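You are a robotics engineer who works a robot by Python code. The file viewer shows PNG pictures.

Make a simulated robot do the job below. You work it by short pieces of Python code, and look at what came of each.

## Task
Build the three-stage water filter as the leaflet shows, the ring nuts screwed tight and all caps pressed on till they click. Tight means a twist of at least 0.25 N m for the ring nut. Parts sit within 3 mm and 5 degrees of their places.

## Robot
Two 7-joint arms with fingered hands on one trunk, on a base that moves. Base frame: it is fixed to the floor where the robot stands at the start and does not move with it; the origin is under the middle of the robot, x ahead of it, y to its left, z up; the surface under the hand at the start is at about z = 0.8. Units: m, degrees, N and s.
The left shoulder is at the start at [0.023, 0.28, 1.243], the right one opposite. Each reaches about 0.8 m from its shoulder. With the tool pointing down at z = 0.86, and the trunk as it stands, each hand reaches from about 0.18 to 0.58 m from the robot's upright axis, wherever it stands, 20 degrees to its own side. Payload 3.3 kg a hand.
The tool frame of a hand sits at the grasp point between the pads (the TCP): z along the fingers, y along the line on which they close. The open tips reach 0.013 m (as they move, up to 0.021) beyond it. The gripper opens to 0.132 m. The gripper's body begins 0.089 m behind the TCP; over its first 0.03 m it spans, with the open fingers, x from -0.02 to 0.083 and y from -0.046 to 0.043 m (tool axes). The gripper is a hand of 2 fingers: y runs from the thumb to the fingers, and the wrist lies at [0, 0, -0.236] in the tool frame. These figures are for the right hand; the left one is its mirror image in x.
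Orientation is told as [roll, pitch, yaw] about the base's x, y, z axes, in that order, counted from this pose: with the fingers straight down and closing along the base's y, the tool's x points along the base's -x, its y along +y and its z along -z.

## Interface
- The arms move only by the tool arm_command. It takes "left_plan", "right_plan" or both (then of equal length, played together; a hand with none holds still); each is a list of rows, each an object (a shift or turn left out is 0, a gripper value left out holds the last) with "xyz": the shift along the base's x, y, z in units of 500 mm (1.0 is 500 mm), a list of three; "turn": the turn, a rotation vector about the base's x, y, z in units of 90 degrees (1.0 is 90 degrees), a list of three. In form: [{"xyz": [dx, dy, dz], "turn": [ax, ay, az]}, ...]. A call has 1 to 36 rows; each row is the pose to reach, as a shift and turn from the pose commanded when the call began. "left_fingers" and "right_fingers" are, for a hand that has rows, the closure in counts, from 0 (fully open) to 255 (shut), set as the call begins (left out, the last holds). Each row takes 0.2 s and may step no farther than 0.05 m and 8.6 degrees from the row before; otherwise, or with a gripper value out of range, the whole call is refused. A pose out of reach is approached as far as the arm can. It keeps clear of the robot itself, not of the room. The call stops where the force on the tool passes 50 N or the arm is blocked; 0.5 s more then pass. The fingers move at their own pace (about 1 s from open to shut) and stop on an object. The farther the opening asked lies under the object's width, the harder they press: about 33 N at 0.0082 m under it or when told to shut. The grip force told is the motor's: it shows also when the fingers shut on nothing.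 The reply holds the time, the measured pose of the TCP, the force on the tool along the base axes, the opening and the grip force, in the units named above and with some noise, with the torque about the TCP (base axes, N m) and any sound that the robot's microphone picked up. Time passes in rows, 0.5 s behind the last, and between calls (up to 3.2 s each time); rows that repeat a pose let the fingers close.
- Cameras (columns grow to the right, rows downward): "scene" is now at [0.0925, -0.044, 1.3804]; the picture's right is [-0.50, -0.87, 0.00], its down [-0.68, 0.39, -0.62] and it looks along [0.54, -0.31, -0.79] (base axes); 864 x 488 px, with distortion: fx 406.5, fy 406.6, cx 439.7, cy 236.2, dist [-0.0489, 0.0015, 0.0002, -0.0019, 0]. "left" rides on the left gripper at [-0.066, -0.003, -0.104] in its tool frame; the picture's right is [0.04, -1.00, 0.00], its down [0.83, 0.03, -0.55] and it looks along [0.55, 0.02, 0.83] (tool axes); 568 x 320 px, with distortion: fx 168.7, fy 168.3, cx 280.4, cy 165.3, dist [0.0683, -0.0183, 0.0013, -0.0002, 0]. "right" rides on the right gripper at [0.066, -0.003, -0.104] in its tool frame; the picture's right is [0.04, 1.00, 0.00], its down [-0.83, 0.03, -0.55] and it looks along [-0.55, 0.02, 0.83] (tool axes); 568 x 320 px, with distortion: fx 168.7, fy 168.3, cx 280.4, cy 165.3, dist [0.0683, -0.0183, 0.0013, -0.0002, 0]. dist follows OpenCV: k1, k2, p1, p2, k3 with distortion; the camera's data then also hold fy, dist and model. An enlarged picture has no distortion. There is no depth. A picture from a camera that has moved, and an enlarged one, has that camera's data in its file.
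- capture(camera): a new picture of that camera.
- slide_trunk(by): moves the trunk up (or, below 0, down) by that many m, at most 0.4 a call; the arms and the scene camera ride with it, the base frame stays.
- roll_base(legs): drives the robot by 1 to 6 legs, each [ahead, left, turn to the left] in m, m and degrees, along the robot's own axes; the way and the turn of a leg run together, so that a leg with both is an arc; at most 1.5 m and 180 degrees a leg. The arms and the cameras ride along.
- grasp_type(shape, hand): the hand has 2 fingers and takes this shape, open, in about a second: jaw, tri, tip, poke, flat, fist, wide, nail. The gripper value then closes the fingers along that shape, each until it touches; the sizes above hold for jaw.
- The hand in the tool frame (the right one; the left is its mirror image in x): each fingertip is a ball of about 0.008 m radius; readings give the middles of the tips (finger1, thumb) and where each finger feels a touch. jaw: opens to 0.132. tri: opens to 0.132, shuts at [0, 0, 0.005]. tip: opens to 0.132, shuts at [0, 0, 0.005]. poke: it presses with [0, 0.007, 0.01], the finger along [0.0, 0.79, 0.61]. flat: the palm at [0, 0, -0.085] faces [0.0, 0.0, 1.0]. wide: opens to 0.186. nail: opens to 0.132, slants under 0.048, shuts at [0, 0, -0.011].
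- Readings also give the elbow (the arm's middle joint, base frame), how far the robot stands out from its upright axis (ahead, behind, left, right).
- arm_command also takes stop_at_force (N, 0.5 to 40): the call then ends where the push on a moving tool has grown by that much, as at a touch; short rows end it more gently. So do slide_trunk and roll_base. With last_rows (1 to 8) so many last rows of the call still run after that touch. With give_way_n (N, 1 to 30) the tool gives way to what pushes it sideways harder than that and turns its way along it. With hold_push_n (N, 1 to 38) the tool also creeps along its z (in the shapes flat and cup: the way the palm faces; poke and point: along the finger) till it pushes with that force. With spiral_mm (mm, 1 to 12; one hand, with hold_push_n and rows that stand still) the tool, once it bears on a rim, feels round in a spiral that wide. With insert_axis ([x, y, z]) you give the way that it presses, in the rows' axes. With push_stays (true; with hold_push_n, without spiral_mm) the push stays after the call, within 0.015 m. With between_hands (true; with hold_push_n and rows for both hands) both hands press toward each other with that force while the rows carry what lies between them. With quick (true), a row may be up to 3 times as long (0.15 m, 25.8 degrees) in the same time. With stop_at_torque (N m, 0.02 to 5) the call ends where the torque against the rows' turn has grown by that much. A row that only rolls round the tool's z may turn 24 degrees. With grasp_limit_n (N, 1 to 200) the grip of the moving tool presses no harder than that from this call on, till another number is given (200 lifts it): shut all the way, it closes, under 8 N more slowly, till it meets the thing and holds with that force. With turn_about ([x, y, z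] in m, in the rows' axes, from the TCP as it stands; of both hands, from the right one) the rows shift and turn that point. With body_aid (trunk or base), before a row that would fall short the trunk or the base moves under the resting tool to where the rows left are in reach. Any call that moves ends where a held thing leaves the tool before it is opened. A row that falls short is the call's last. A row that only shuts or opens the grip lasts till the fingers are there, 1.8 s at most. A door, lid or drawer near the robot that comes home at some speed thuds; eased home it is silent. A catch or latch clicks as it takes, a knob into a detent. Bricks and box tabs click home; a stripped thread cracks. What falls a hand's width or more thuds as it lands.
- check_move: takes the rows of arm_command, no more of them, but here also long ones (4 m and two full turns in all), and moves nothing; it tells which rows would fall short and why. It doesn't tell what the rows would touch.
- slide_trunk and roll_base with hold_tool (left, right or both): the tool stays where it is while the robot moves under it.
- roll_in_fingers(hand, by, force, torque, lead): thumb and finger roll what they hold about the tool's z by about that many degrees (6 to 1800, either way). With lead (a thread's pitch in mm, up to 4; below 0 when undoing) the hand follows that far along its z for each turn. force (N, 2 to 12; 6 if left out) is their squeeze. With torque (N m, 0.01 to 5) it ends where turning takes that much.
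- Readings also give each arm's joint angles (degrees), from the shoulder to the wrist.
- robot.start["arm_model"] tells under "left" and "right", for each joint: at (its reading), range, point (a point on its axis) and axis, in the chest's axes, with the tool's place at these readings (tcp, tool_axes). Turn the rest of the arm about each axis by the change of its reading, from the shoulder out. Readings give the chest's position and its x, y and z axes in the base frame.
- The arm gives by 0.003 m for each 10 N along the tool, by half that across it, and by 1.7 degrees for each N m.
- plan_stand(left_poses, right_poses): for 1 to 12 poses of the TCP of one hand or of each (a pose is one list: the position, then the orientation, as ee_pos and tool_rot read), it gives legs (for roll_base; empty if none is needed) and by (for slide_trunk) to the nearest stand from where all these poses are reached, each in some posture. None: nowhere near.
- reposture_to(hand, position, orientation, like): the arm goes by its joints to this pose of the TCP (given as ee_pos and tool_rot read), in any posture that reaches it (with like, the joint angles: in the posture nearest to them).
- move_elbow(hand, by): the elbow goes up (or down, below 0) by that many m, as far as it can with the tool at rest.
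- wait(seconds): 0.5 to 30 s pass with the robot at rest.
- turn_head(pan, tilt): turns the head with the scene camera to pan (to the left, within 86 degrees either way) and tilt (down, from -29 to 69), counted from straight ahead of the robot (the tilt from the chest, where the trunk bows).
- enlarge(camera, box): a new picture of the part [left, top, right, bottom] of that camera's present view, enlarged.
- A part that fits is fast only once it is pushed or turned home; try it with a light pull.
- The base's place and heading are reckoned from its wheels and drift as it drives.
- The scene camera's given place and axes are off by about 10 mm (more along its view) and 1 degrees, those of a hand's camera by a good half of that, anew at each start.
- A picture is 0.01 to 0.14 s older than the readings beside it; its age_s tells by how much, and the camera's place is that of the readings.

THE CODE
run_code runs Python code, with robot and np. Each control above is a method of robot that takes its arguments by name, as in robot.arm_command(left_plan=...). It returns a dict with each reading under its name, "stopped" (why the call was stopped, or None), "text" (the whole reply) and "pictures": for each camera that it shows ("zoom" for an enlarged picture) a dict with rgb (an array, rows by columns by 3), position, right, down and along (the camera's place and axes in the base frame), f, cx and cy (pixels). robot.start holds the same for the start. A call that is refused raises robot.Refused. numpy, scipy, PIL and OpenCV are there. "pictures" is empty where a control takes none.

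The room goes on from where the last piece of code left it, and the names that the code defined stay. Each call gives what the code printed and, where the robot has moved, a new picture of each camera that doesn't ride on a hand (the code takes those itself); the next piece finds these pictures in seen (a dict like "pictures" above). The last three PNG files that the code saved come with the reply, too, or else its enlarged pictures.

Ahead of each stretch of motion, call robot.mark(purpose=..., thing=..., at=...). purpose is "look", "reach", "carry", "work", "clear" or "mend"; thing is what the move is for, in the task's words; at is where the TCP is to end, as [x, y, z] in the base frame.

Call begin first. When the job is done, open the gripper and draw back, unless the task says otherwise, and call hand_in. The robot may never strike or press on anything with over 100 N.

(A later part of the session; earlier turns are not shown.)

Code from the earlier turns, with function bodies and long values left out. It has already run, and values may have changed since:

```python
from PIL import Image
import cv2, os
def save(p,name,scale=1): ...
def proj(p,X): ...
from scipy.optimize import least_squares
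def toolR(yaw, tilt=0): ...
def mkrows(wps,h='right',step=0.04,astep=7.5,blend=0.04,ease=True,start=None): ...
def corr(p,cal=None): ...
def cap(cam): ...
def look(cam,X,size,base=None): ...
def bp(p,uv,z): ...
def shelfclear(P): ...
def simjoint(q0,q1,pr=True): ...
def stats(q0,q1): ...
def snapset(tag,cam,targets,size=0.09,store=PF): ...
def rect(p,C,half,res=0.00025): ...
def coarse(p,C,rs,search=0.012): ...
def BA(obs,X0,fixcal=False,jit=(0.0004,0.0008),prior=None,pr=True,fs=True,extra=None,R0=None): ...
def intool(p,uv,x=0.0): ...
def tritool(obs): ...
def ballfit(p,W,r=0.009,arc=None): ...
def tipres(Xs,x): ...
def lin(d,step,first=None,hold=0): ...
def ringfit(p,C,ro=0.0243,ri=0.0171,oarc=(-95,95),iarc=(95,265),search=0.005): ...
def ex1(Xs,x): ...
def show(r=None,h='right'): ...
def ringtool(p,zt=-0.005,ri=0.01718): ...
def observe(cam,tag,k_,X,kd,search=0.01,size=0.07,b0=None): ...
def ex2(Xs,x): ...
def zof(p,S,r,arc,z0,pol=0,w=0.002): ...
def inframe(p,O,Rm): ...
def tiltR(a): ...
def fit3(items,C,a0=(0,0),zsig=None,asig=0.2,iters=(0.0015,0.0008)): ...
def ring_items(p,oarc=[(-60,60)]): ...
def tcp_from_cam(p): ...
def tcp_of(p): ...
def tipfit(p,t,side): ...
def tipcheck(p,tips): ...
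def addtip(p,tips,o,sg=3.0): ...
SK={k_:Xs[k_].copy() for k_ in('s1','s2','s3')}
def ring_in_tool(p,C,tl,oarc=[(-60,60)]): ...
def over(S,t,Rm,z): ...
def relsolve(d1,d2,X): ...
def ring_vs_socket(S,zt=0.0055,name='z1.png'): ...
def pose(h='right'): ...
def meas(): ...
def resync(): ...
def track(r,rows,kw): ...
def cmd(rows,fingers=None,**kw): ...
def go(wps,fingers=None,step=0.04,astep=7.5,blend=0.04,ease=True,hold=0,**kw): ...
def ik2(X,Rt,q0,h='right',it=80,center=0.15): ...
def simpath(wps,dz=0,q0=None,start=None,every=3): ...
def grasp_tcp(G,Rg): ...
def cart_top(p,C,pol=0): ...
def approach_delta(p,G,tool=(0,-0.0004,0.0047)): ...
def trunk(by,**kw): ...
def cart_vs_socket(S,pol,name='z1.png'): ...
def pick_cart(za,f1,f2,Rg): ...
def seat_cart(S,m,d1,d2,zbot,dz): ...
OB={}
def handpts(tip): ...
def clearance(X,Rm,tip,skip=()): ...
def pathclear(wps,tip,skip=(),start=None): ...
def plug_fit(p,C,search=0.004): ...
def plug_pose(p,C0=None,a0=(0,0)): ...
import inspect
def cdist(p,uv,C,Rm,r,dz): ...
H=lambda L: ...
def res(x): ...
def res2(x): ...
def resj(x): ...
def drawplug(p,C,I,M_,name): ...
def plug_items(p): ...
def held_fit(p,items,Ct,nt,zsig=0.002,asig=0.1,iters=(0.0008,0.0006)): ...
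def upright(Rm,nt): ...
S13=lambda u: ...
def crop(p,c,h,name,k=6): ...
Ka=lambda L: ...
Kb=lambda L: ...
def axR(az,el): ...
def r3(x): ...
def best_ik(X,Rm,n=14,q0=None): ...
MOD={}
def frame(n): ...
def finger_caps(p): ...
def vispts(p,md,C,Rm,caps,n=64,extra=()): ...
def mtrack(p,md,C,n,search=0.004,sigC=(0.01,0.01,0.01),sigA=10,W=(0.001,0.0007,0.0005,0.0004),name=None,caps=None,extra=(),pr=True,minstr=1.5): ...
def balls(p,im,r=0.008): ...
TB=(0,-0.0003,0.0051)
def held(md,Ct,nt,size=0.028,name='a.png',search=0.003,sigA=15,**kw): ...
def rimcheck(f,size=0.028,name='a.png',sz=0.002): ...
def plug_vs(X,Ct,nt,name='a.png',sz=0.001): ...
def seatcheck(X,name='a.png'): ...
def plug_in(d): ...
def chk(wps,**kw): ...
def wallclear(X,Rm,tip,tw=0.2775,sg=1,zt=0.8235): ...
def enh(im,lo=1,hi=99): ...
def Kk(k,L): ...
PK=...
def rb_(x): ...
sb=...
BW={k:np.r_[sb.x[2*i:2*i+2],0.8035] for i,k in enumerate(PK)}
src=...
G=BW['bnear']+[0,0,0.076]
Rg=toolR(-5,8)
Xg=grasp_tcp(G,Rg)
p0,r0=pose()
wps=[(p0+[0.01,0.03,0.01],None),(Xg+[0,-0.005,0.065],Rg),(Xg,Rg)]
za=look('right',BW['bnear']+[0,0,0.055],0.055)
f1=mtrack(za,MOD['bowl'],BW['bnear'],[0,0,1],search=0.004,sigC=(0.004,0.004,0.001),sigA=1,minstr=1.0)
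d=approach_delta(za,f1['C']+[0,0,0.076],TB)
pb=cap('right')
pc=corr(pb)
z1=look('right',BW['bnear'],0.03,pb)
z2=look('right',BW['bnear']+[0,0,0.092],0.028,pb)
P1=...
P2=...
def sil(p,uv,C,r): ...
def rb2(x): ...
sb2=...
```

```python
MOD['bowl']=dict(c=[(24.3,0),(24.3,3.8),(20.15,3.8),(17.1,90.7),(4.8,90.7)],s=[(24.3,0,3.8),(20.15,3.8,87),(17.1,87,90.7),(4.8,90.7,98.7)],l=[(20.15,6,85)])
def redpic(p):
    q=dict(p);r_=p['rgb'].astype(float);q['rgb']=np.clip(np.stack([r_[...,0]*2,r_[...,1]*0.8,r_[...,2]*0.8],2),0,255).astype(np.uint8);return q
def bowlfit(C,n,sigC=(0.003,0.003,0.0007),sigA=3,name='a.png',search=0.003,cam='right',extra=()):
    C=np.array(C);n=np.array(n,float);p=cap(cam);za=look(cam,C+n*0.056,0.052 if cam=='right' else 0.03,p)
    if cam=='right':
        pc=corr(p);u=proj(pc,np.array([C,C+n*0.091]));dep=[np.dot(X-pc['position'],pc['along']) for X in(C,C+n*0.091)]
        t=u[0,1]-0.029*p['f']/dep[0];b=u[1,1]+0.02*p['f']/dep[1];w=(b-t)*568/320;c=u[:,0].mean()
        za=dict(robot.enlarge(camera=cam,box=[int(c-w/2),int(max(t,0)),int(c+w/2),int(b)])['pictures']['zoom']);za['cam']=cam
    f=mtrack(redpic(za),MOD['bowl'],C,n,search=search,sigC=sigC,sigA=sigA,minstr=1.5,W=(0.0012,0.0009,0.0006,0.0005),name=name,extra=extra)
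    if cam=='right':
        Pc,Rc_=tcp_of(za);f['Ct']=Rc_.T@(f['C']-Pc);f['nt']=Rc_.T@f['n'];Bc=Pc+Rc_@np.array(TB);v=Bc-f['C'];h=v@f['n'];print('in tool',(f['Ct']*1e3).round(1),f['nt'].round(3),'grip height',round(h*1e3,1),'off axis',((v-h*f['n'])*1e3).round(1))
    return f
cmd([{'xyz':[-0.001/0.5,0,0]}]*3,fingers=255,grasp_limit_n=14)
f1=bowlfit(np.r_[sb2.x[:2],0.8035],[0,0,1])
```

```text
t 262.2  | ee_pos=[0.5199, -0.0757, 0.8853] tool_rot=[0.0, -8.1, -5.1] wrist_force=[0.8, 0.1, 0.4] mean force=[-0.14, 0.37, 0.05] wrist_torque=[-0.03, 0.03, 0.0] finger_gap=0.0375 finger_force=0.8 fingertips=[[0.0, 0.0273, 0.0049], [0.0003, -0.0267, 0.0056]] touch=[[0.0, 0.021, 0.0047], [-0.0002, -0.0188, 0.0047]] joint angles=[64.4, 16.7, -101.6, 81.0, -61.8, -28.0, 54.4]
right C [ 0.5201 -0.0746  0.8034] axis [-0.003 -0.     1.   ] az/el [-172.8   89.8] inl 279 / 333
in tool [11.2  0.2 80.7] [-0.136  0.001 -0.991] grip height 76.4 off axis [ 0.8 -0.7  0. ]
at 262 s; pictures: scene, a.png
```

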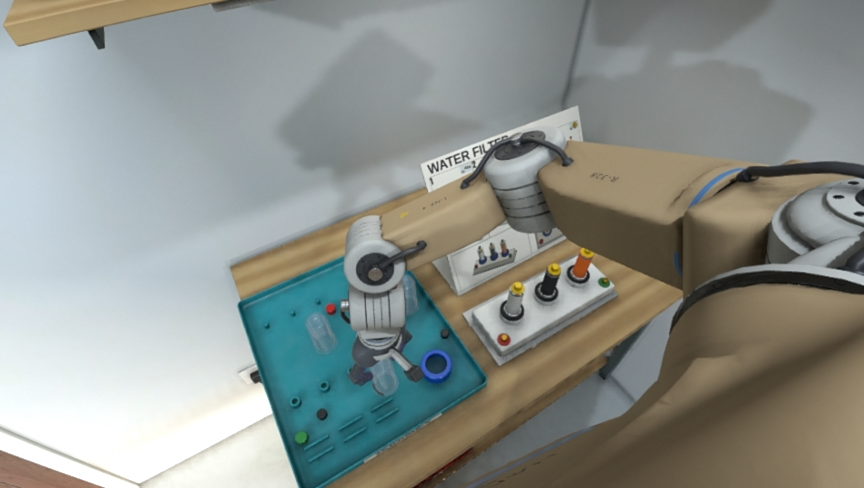

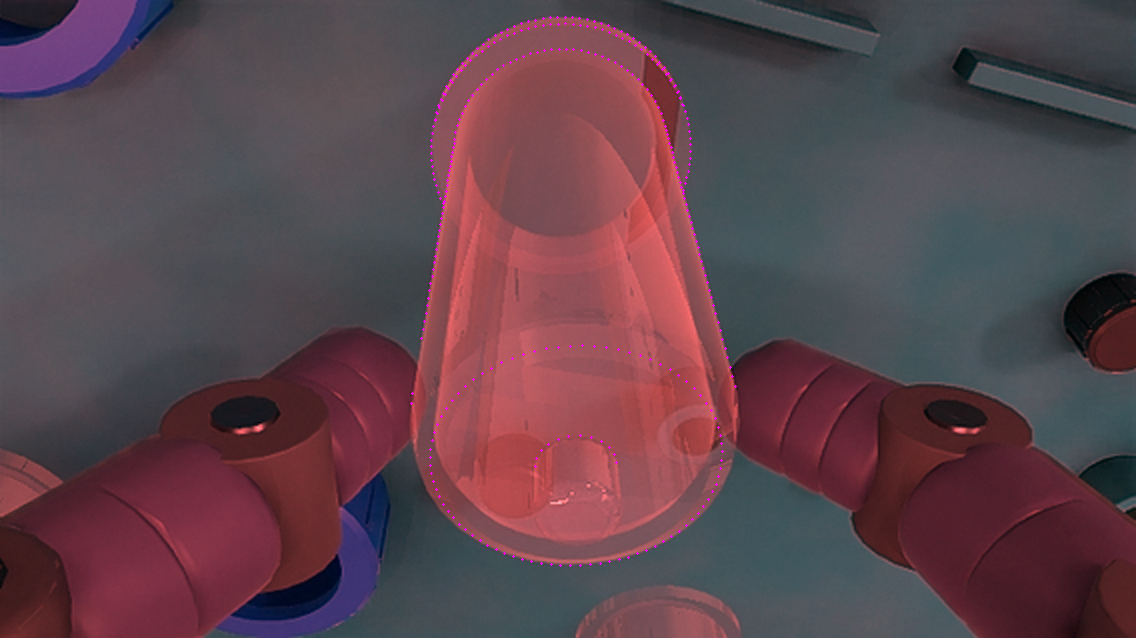

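```python
robot.mark(purpose='carry',thing='clear bowl over the orange cartridge',at=[0.361,-0.499,0.939])
cmd([{'xyz':[0,0,0]}]*2+lin([0,0,0.03],0.01))
Pc,Rc_=meas();f1=bowlfit(Pc+Rc_@f1['Ct'],Rc_@f1['nt'],sigC=(0.003,0.003,0.001))
Ct,nt=f1['Ct'],f1['nt']
Rg=upright(toolR(-35,8),nt);Xh=np.r_[SK['s3'][:2],0.949]-Rg@Ct
p0,r0=pose()
wps=[(np.r_[p0[:2]+[-0.01,-0.02],1.03],None),(np.array([0.45,-0.27,1.05]),None),(Xh+[0.008,0.025,0.02],Rg),(Xh,Rg)]
simpath(wps);print(chk(wps))
```

```text
t 263.7  | ee_pos=[0.5204, -0.0749, 0.9148] tool_rot=[0.1, -8.2, -5.1] wrist_force=[0.6, 0.9, 0.0] wrist_torque=[-0.01, 0.0, 0.0] finger_gap=0.035 finger_force=14.0 fingertips=[[-0.0001, 0.0255, 0.0048], [-0.0001, -0.0241, 0.0032]] touch=[[0.0, 0.0199, 0.0054], [-0.0004, -0.0183, 0.0045]] joint angles=[67.2, 18.0, -99.3, 86.5, -67.4, -27.9, 59.3]
right C [ 0.5199 -0.0741  0.8344] axis [-0.005 -0.001  1.   ] az/el [-165.6   89.7] inl 276 / 330
in tool [11.1  0.3 80.5] [-0.136 -0.001 -0.991] grip height 76.2 off axis [ 0.7 -0.6  0. ]
0 [ 0.518 -0.078  0.934] [  80   16 -116   92  -59  -19   69] 0.0 m 25 shelf 0.199
3 [ 0.504 -0.111  1.028] [  99   23 -120  111  -60  -10   79] 0.0 m 24 shelf 0.177
6 [ 0.469 -0.214  1.044] [ 101   47 -121  119  -63  -11   64] 0.0 m 21 shelf 0.178
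9 [ 0.43 -0.32  1.05] [ 103   68 -119  117  -67   -9   48] 0.0 m 17 shelf 0.185
12 [ 0.389 -0.425  1.05 ] [  99   83 -112  104  -71   -7   38] 0.0 m 13 shelf 0.196
15 [ 0.361 -0.499  1.03 ] [  86   86 -102   88  -67   -3   26] 0.0 m 17 shelf 0.208
every row is in reach
at 264 s; pictures: scene, a.png
```

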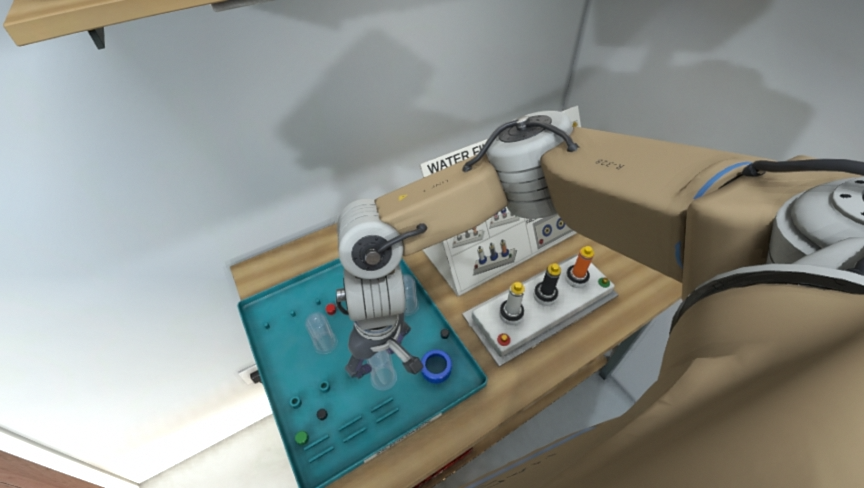

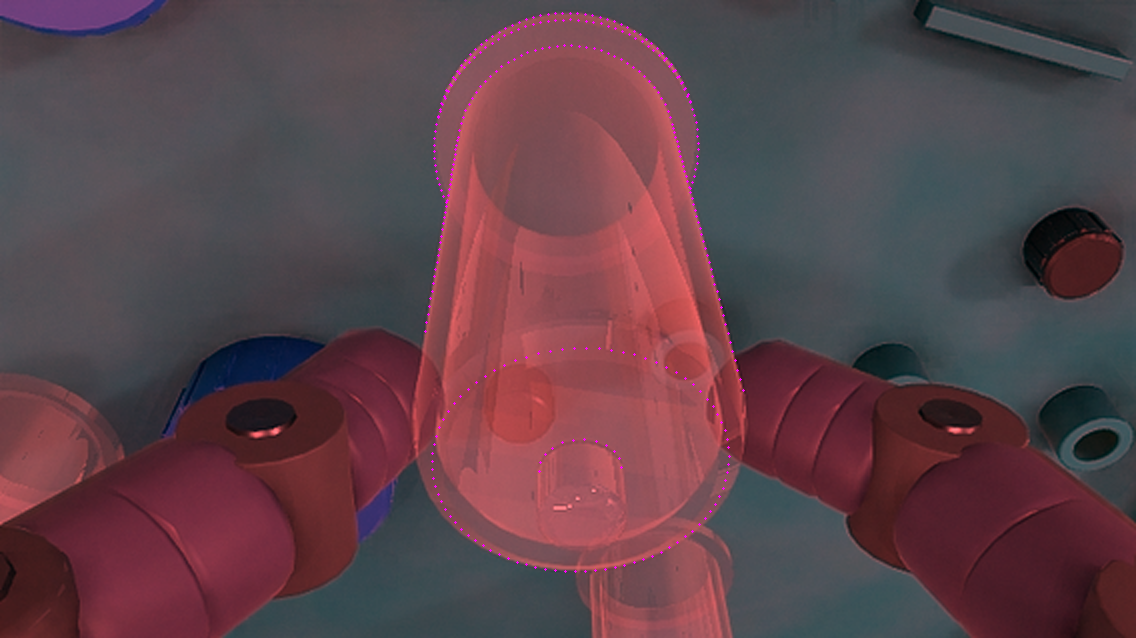

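```python
Xh=np.r_[SK['s3'][:2],0.938]-Rg@Ct
wps=[(np.r_[p0[:2]+[-0.01,-0.02],1.03],None),(np.array([0.45,-0.27,1.045]),None),(Xh+[0.002,0.005,0.028],Rg),(Xh,Rg)]
go(wps,step=0.035,blend=0.022)
def bowl_vs(k,Ct,nt,plug=True):
    Pc,Rc_=meas();f=bowlfit(Pc+Rc_@Ct,Rc_@nt,sigC=(0.002,0.002,0.001),search=0.002)
    za=look('right',f['C'],0.034);Pc,Rc_=tcp_of(za)
    MOD['flange']=dict(c=[(24.3,0),(24.3,3.8),(20.15,3.8)],s=[(24.3,0,3.8),(20.15,3.8,87)],l=[(20.15,6,45)])
    f2=mtrack(za,MOD['flange'],Pc+Rc_@f['Ct'],Rc_@f['nt'],search=0,sigC=(0.001,0.001,0.0003),sigA=0.3,minstr=1.0)
    if plug: g=mtrack(za,MOD['plugin'],np.r_[SK[k][:2],0.9325],[0,0,1],search=0.004,sigC=(0.003,0.003,0.0007),sigA=1,minstr=1.0)
    else: g=mtrack(za,MOD['seat'],np.r_[SK[k][:2],0.858],[0,0,1],search=0.003,sigC=(0.003,0.003,0.0007),sigA=0.5,minstr=1.0)
    im=f2['im'].copy();m=(g['im']==[255,0,255]).all(2);im[m]=(0,255,0);Image.fromarray(im).save('b.png')
    d=g['C']-f2['C'];print('mouth to target',(d*1e3).round(1));return d,f,g
MOD['seat']=dict(c=[(24.3,0),(16.7,3.7),(14.4,3.7)],s=[(24.3,-10,0),(16.7,0,3.7),(14,3.7,70)],l=[(14,6,40)])
d,f1,g=bowl_vs('s3',Ct,nt)
zb=look('scene',np.r_[SK['s3'][:2],0.94],0.03);save(zb,'c.png',1.3)
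```

```text
t 267.8  | ee_pos=[0.3594, -0.5038, 1.0172] tool_rot=[-0.4, -7.8, -34.9] wrist_force=[-1.1, -0.5, 0.3] wrist_torque=[-0.05, 0.04, 0.06] finger_gap=0.035 finger_force=13.5 fingertips=[[-0.0001, 0.0255, 0.0048], [-0.0001, -0.0241, 0.0032]] touch=[[0.0, 0.02, 0.0054], [-0.0005, -0.0187, 0.0041]] joint angles=[89.9, 84.9, -109.7, 87.9, -63.2, -3.3, 27.0]
right C [ 0.3594 -0.502   0.9361] axis [-0.002  0.007  1.   ] az/el [109.3  89.6] inl 257 / 330
in tool [10.7  0.2 80.2] [-0.129 -0.002 -0.992] grip height 75.9 off axis [ 0.5 -0.9  0. ]
right C [ 0.3595 -0.5019  0.9362] axis [0.    0.006 1.   ] az/el [89.5 89.6] inl 182 / 202
right C [ 0.3615 -0.4973  0.9319] axis [ 0.014 -0.004  1.   ] az/el [-13.7  89.1] inl 131 / 173
mouth to target [ 2.   4.6 -4.3]
at 268 s; pictures: scene, a.png, b.png, c.png
```

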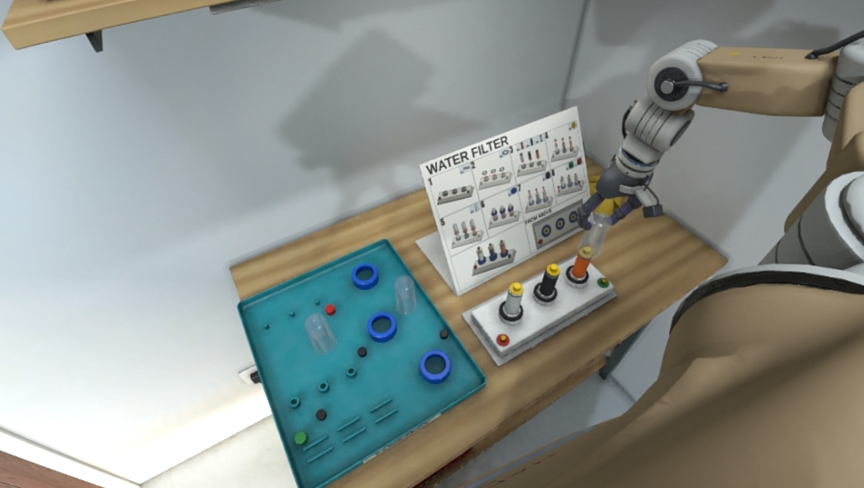

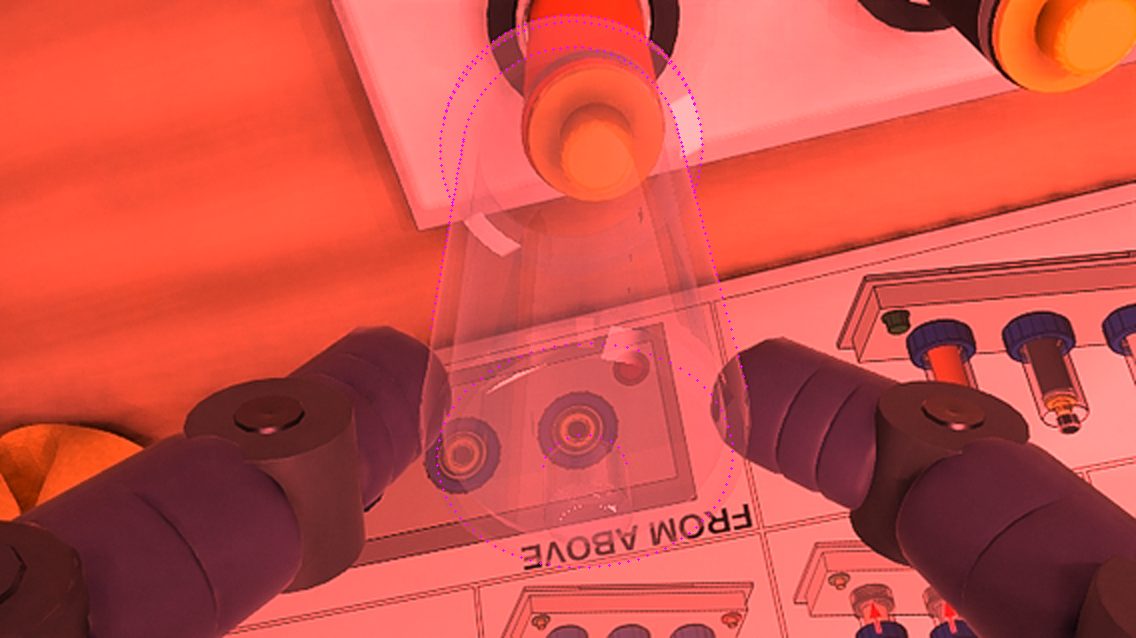

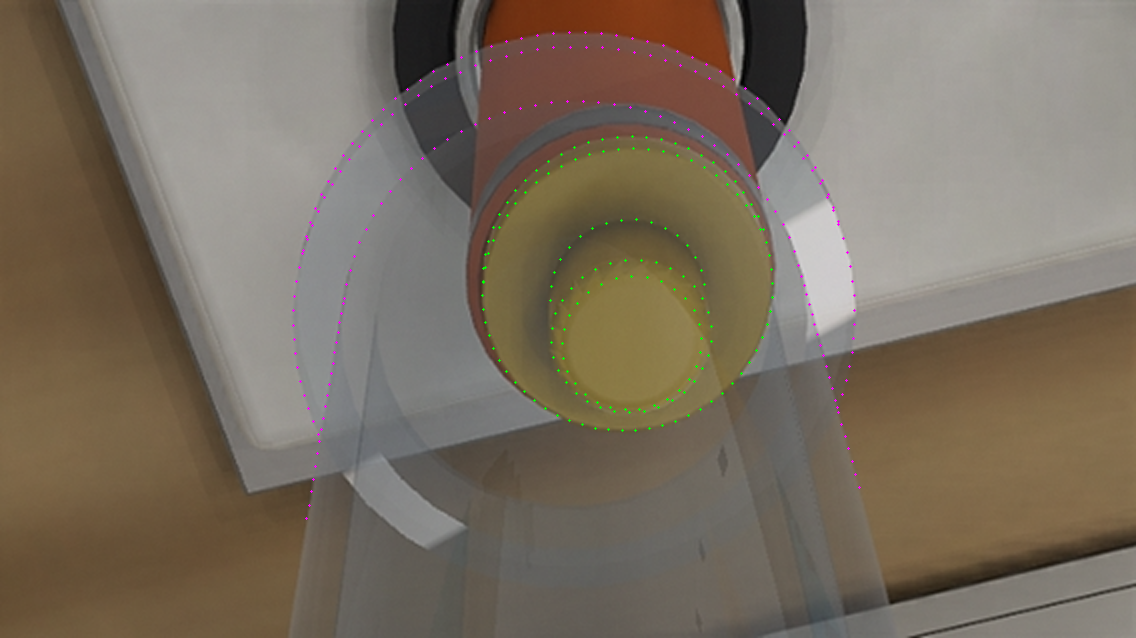

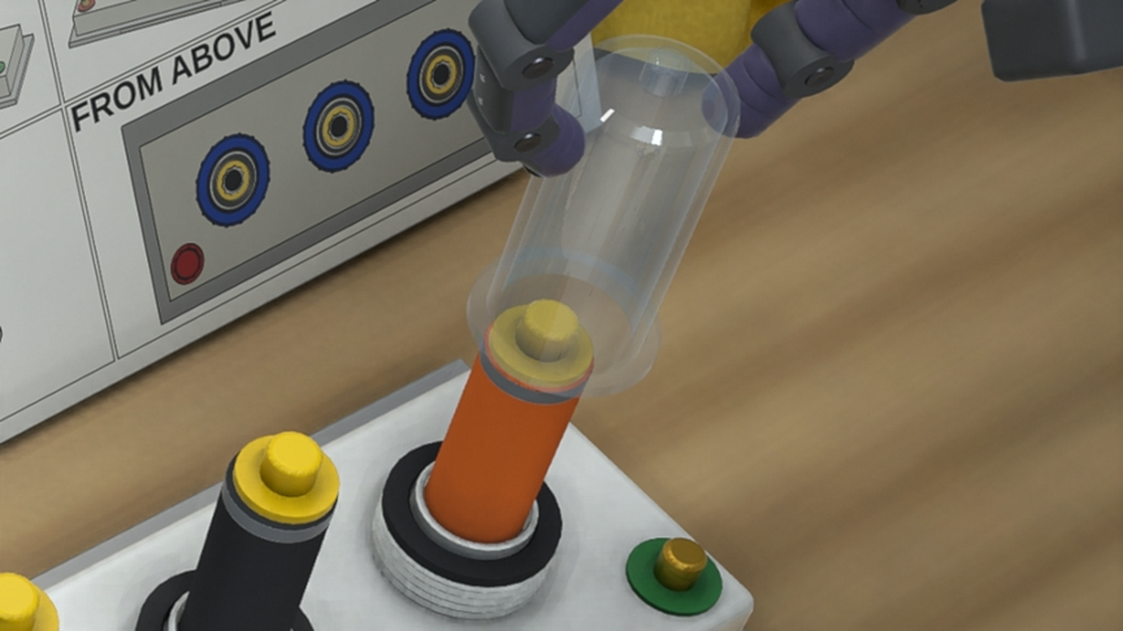

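```python
def bowl_down(d,zm,zend=0.867):
    D=zm-zend;zs=[0,0.001]+list(np.arange(0.007,D-0.002,0.007))+[D]
    return cmd([{'xyz':(np.array([d[0],d[1],-z])/0.5).tolist()} for z in zs],stop_at_force=4)
bowl_down(d*0.9,f1['C'][2])
d,f1,g=bowl_vs('s3',f1['Ct'],f1['nt'],plug=False)
zb=look('scene',np.r_[SK['s3'][:2],0.88],0.03);save(zb,'c.png',1.3)
```

```text
t 271.4  | ee_pos=[0.3616, -0.4971, 0.9506] tool_rot=[0.2, -7.8, -35.0] wrist_force=[0.3, 0.1, 0.0] wrist_torque=[-0.01, 0.01, -0.01] finger_gap=0.035 finger_force=13.8 fingertips=[[-0.0001, 0.0255, 0.0048], [-0.0001, -0.0241, 0.0032]] touch=[[-0.0004, 0.0205, 0.0047], [0.0006, -0.0194, 0.0038]] joint angles=[82.8, 78.6, -120.3, 82.7, -45.6, -0.8, 29.7]
right C [ 0.3628 -0.4964  0.8687] axis [-0.    -0.002  1.   ] az/el [-99.7  89.9] inl 267 / 330
in tool [10.7  0.3 80.7] [-0.137  0.002 -0.991] grip height 76.3 off axis [-0.2 -0.8 -0. ]
right C [ 0.3628 -0.4964  0.869 ] axis [-0.002 -0.002  1.   ] az/el [-131.2   89.9] inl 177 / 202
right C [ 0.3618 -0.4989  0.8581] axis [0.001 0.009 1.   ] az/el [85.6 89.5] inl 114 / 209
mouth to target [ -1.1  -2.6 -10.9]
at 271 s; pictures: scene, a.png, b.png, c.png
```

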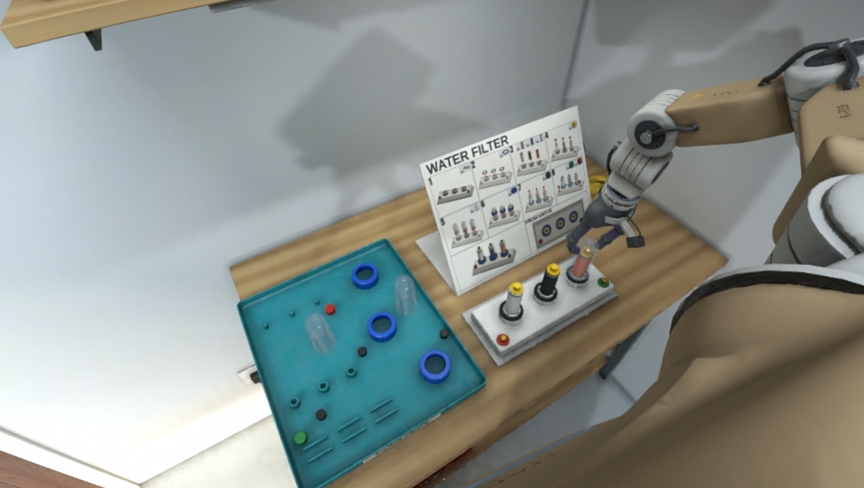

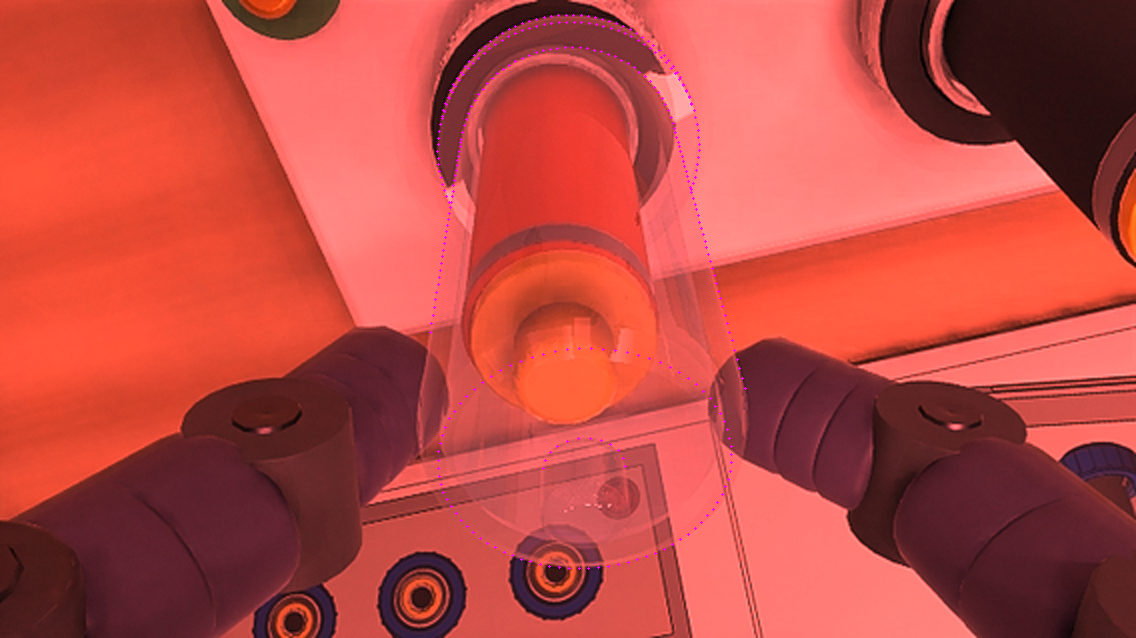

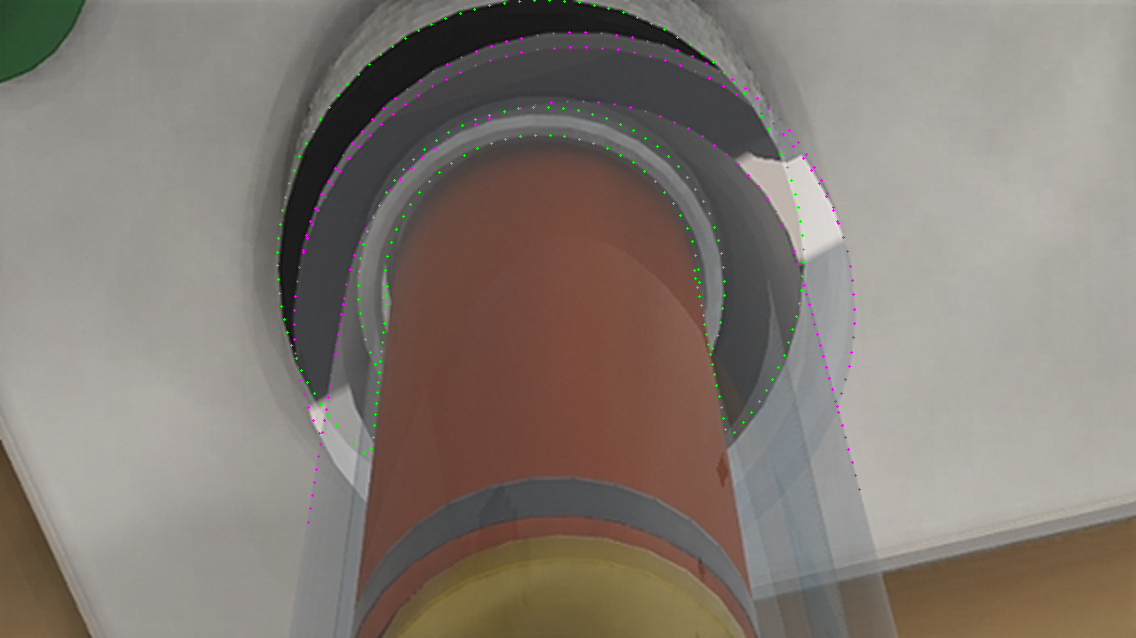

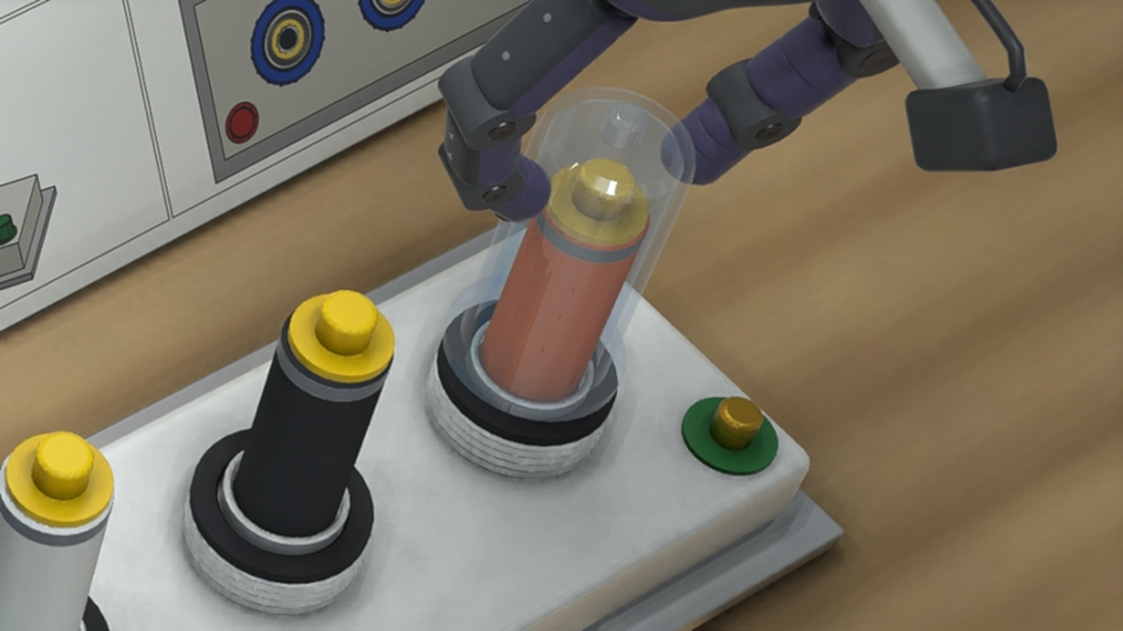

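```python
cmd([{'xyz':(np.array([d[0]*0.7,d[1]*0.7,-z])/0.5).tolist()} for z in(0.002,0.005)],stop_at_force=4)
d,f1,g=bowl_vs('s3',f1['Ct'],f1['nt'],plug=False)
def bowl_seat(d):
    h=-d[2];return cmd([{'xyz':(np.array([d[0]*0.6,d[1]*0.6,-z])/0.5).tolist()} for z in list(np.arange(0.0015,h+0.0021,0.002))],stop_at_force=3.5)
if np.linalg.norm(d[:2])<0.0015:
    bowl_seat(d);d,f1,g=bowl_vs('s3',f1['Ct'],f1['nt'],plug=False)
zb=look('scene',np.r_[SK['s3'][:2],0.88],0.03);save(zb,'c.png',1.3)
```

```text
t 272.9  | ee_pos=[0.3621, -0.4969, 0.9451] tool_rot=[0.2, -7.9, -35.1] wrist_force=[-0.5, 0.1, -0.4] wrist_torque=[-0.02, -0.02, -0.01] finger_gap=0.035 finger_force=13.7 fingertips=[[-0.0001, 0.0255, 0.0048], [-0.0001, -0.0241, 0.0032]] touch=[[-0.0006, 0.0201, 0.0047], [-0.0004, -0.0188, 0.0038]] joint angles=[81.6, 78.0, -120.5, 81.9, -44.3, -0.5, 29.7]
right C [ 0.3631 -0.4968  0.8638] axis [-0.001 -0.002  1.   ] az/el [-115.8   89.9] inl 269 / 330
in tool [10.7  0.3 80.8] [-0.137  0.002 -0.991] grip height 76.4 off axis [-0.3 -0.7 -0. ]
right C [ 0.3632 -0.4967  0.8641] axis [-0.002 -0.002  1.   ] az/el [-133.3   89.8] inl 180 / 202
right C [ 0.3626 -0.4987  0.8581] axis [0.003 0.007 1.   ] az/el [69.  89.5] inl 132 / 209
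mouth to target [-0.6 -2.  -6. ]
at 273 s; pictures: scene, a.png, b.png, c.png
```

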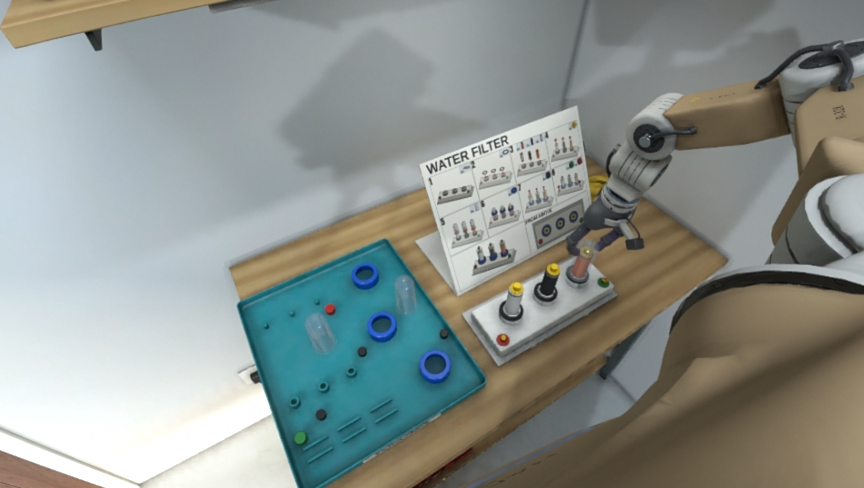

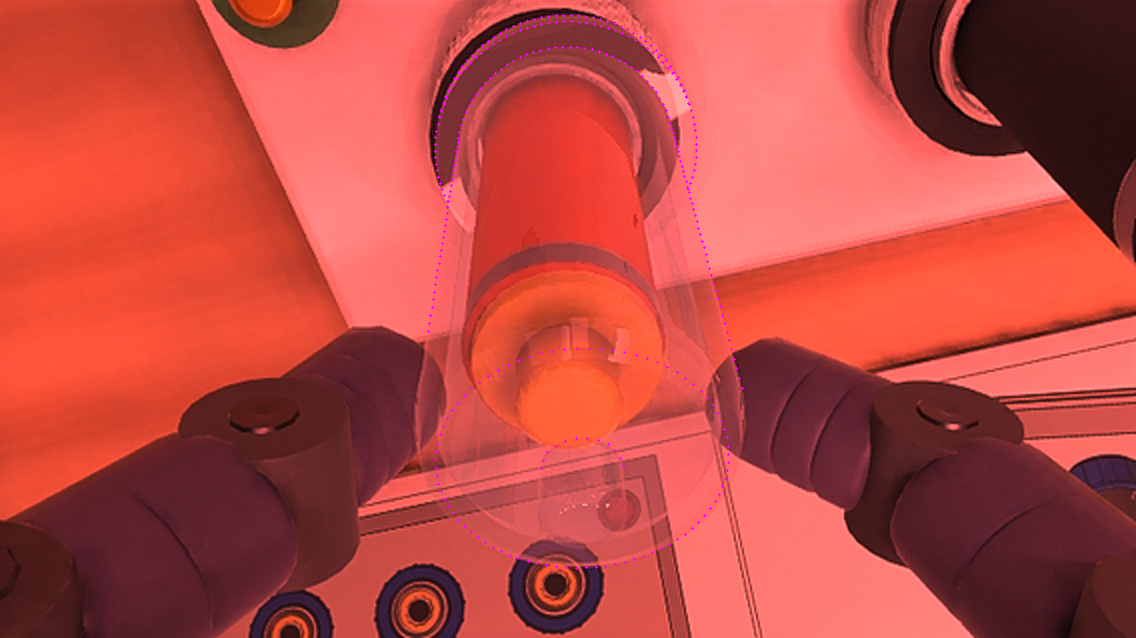

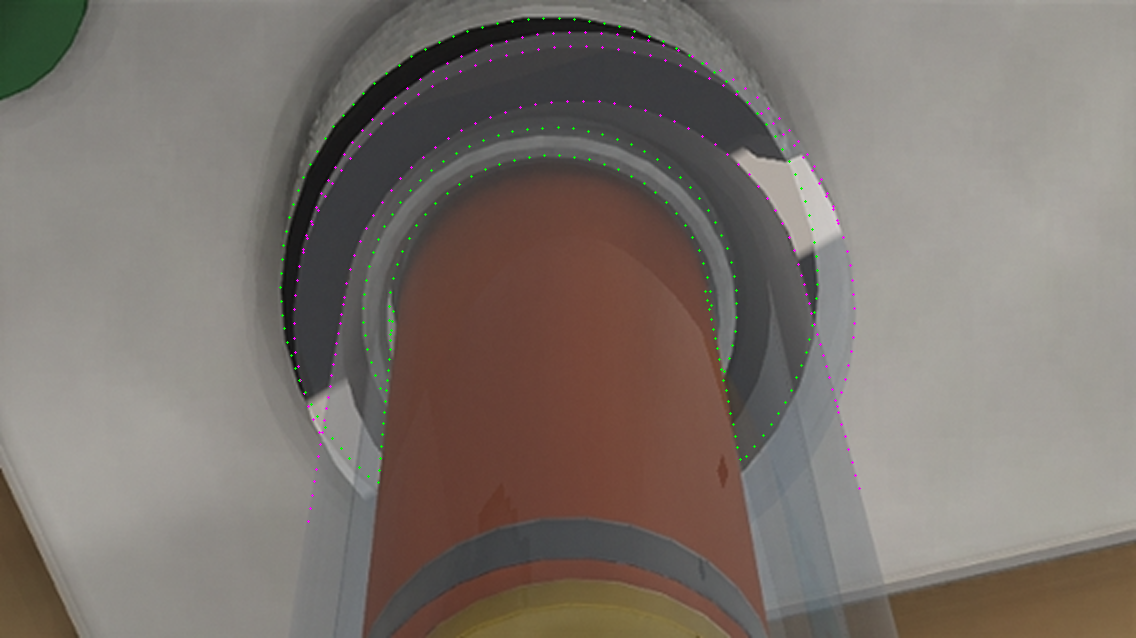

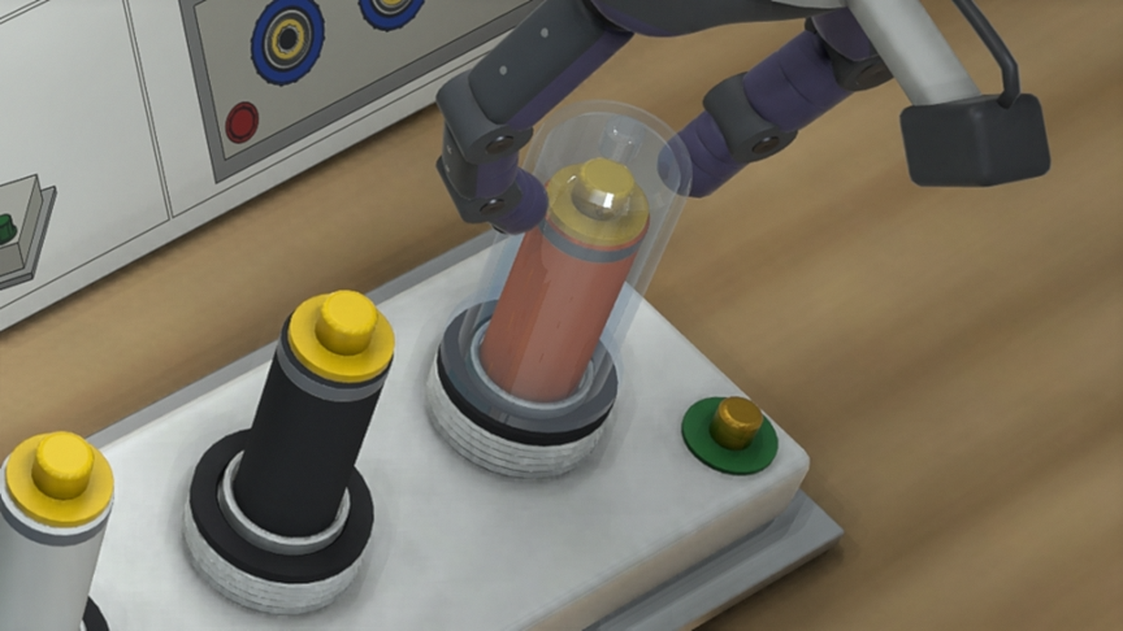

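```python
h=-d[2];cmd([{'xyz':(np.array([d[0]*0.9,d[1]*0.9,-z])/0.5).tolist()} for z in [0,0.0015,0.0035,0.0055,0.0075]],stop_at_force=3.5)
d,f1,g=bowl_vs('s3',f1['Ct'],f1['nt'],plug=False)
zb=look('scene',np.r_[SK['s3'][:2],0.88],0.03);save(zb,'a.png',1.3)
```

```text
t 274.1  | ee_pos=[0.3611, -0.4996, 0.9387] tool_rot=[0.2, -7.9, -35.1] wrist_force=[-0.7, 0.2, 2.3] wrist_torque=[0.02, 0.02, -0.03] finger_gap=0.035 finger_force=14.1 fingertips=[[-0.0001, 0.0255, 0.0048], [-0.0001, -0.0241, 0.0032]] touch=[[0.0002, 0.0201, 0.005], [0.0002, -0.0197, 0.0035]] joint angles=[80.3, 77.1, -120.6, 80.4, -42.9, 0.2, 29.7]
right C [ 0.3618 -0.4988  0.8576] axis [-0.002  0.001  1.   ] az/el [155.2  89.9] inl 274 / 330
in tool [10.4  0.2 80.4] [-0.133  0.002 -0.991] grip height 76.0 off axis [-0.1 -0.8  0. ]
right C [ 0.3618 -0.4987  0.8578] axis [-0.003  0.001  1.   ] az/el [163.9  89.8] inl 185 / 202
right C [ 0.3608 -0.4988  0.858 ] axis [0.    0.006 1.   ] az/el [88.9 89.7] inl 128 / 210
mouth to target [-1.1 -0.1  0.2]
at 274 s; pictures: scene, b.png, a.png
```

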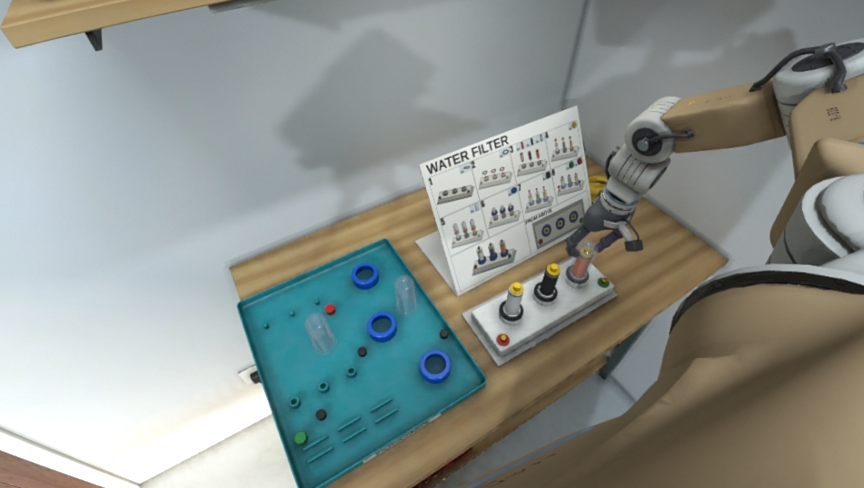

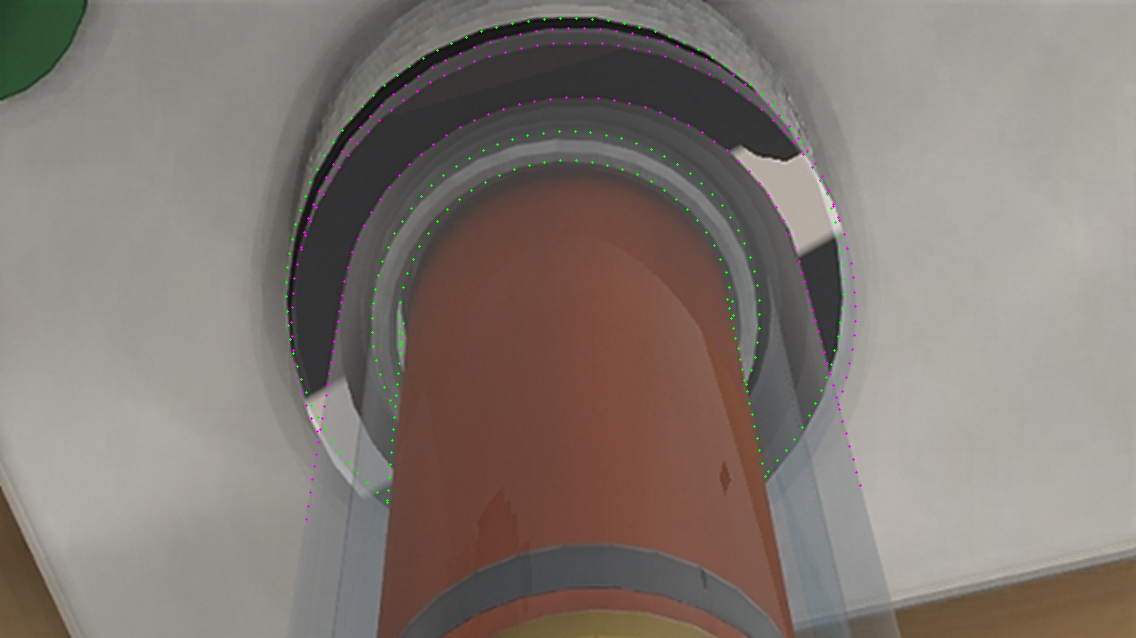

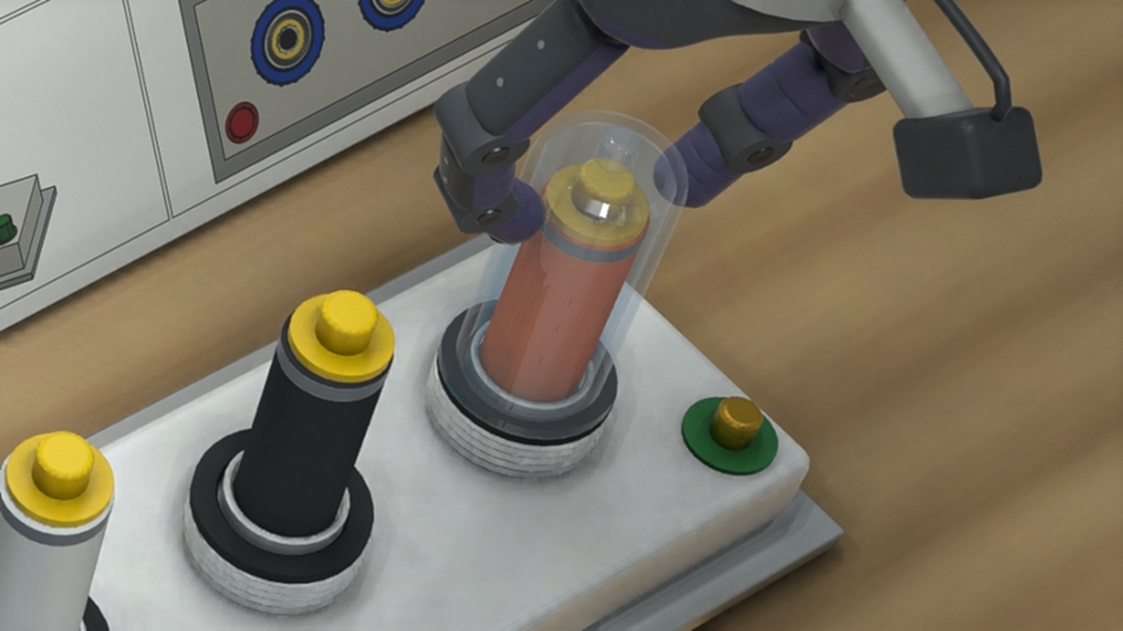

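```python
OB['s3']=[OB['s3'][0],0.0205,0.957];OB.pop('bnear')
def release_and_go(wps,fingers,rise=0.04,holdn=2,**kw):
    p0,r0=pose();W=[(p0+[0,0,rise],None)]+wps
    rows=[{'xyz':[0,0,0]}]*holdn+mkrows(W,**kw)
    t=robot.check_move(right_plan=rows)['text'];assert t.startswith('every'),t
    return cmd(rows,fingers=fingers,grasp_limit_n=200)
p0,r0=pose();robot.mark(purpose='clear',thing='clear bowl',at=(p0+[0,0,0.04]).tolist())
cmd([{'xyz':[0,0,0]}]*2+lin([0,0,0.04],0.014),fingers=140,grasp_limit_n=200)
G=BW['bright']+[-0.001,0,0.076];Rg=toolR(-15,10);Xg=grasp_tcp(G,Rg);p0,r0=pose()
wps=[(p0+[0.03,0.03,0.008],None),(Xg+[-0.015,-0.015,0.07],Rg),(Xg+[0,0,0.035],Rg),(Xg,Rg)]
print(pathclear(wps,0.038,skip=('bright',)))
robot.mark(purpose='reach',thing='second clear bowl',at=Xg.tolist())
go(wps,blend=0.03)
f1=bowlfit(BW['bright'],[0,0,1],sigA=0.7)
```

```text
t 276.3  | ee_pos=[0.3619, -0.4988, 0.9781] tool_rot=[0.2, -8.0, -35.1] wrist_force=[-0.5, -0.4, -0.2] wrist_torque=[0.02, 0.02, -0.01] finger_gap=0.0598 finger_force=0.0 fingertips=[[0.0004, 0.0383, 0.0054], [0.0, -0.0381, 0.0042]] joint angles=[86.8, 81.6, -117.0, 85.4, -52.6, -1.9, 28.4]
(0.0098, 's3')
t 279.7  | ee_pos=[0.6065, -0.2249, 0.8836] tool_rot=[-0.1, -9.7, -15.0] wrist_force=[-0.7, 0.4, -0.2] wrist_torque=[-0.01, -0.01, 0.04] finger_gap=0.0598 finger_force=0.0 fingertips=[[0.0004, 0.0383, 0.0054], [0.0, -0.0381, 0.0042]] joint angles=[72.1, 19.7, -114.9, 52.8, -47.9, -2.9, 42.3]
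right C [ 0.6089 -0.2242  0.8041] axis [-0.007  0.001  1.   ] az/el [174.9  89.6] inl 296 / 339
in tool [11.1 -0.1 78.8] [-0.162 -0.004 -0.987] grip height 74.5 off axis [-0.9  0.3 -0. ]
at 280 s; pictures: scene, a.png
```

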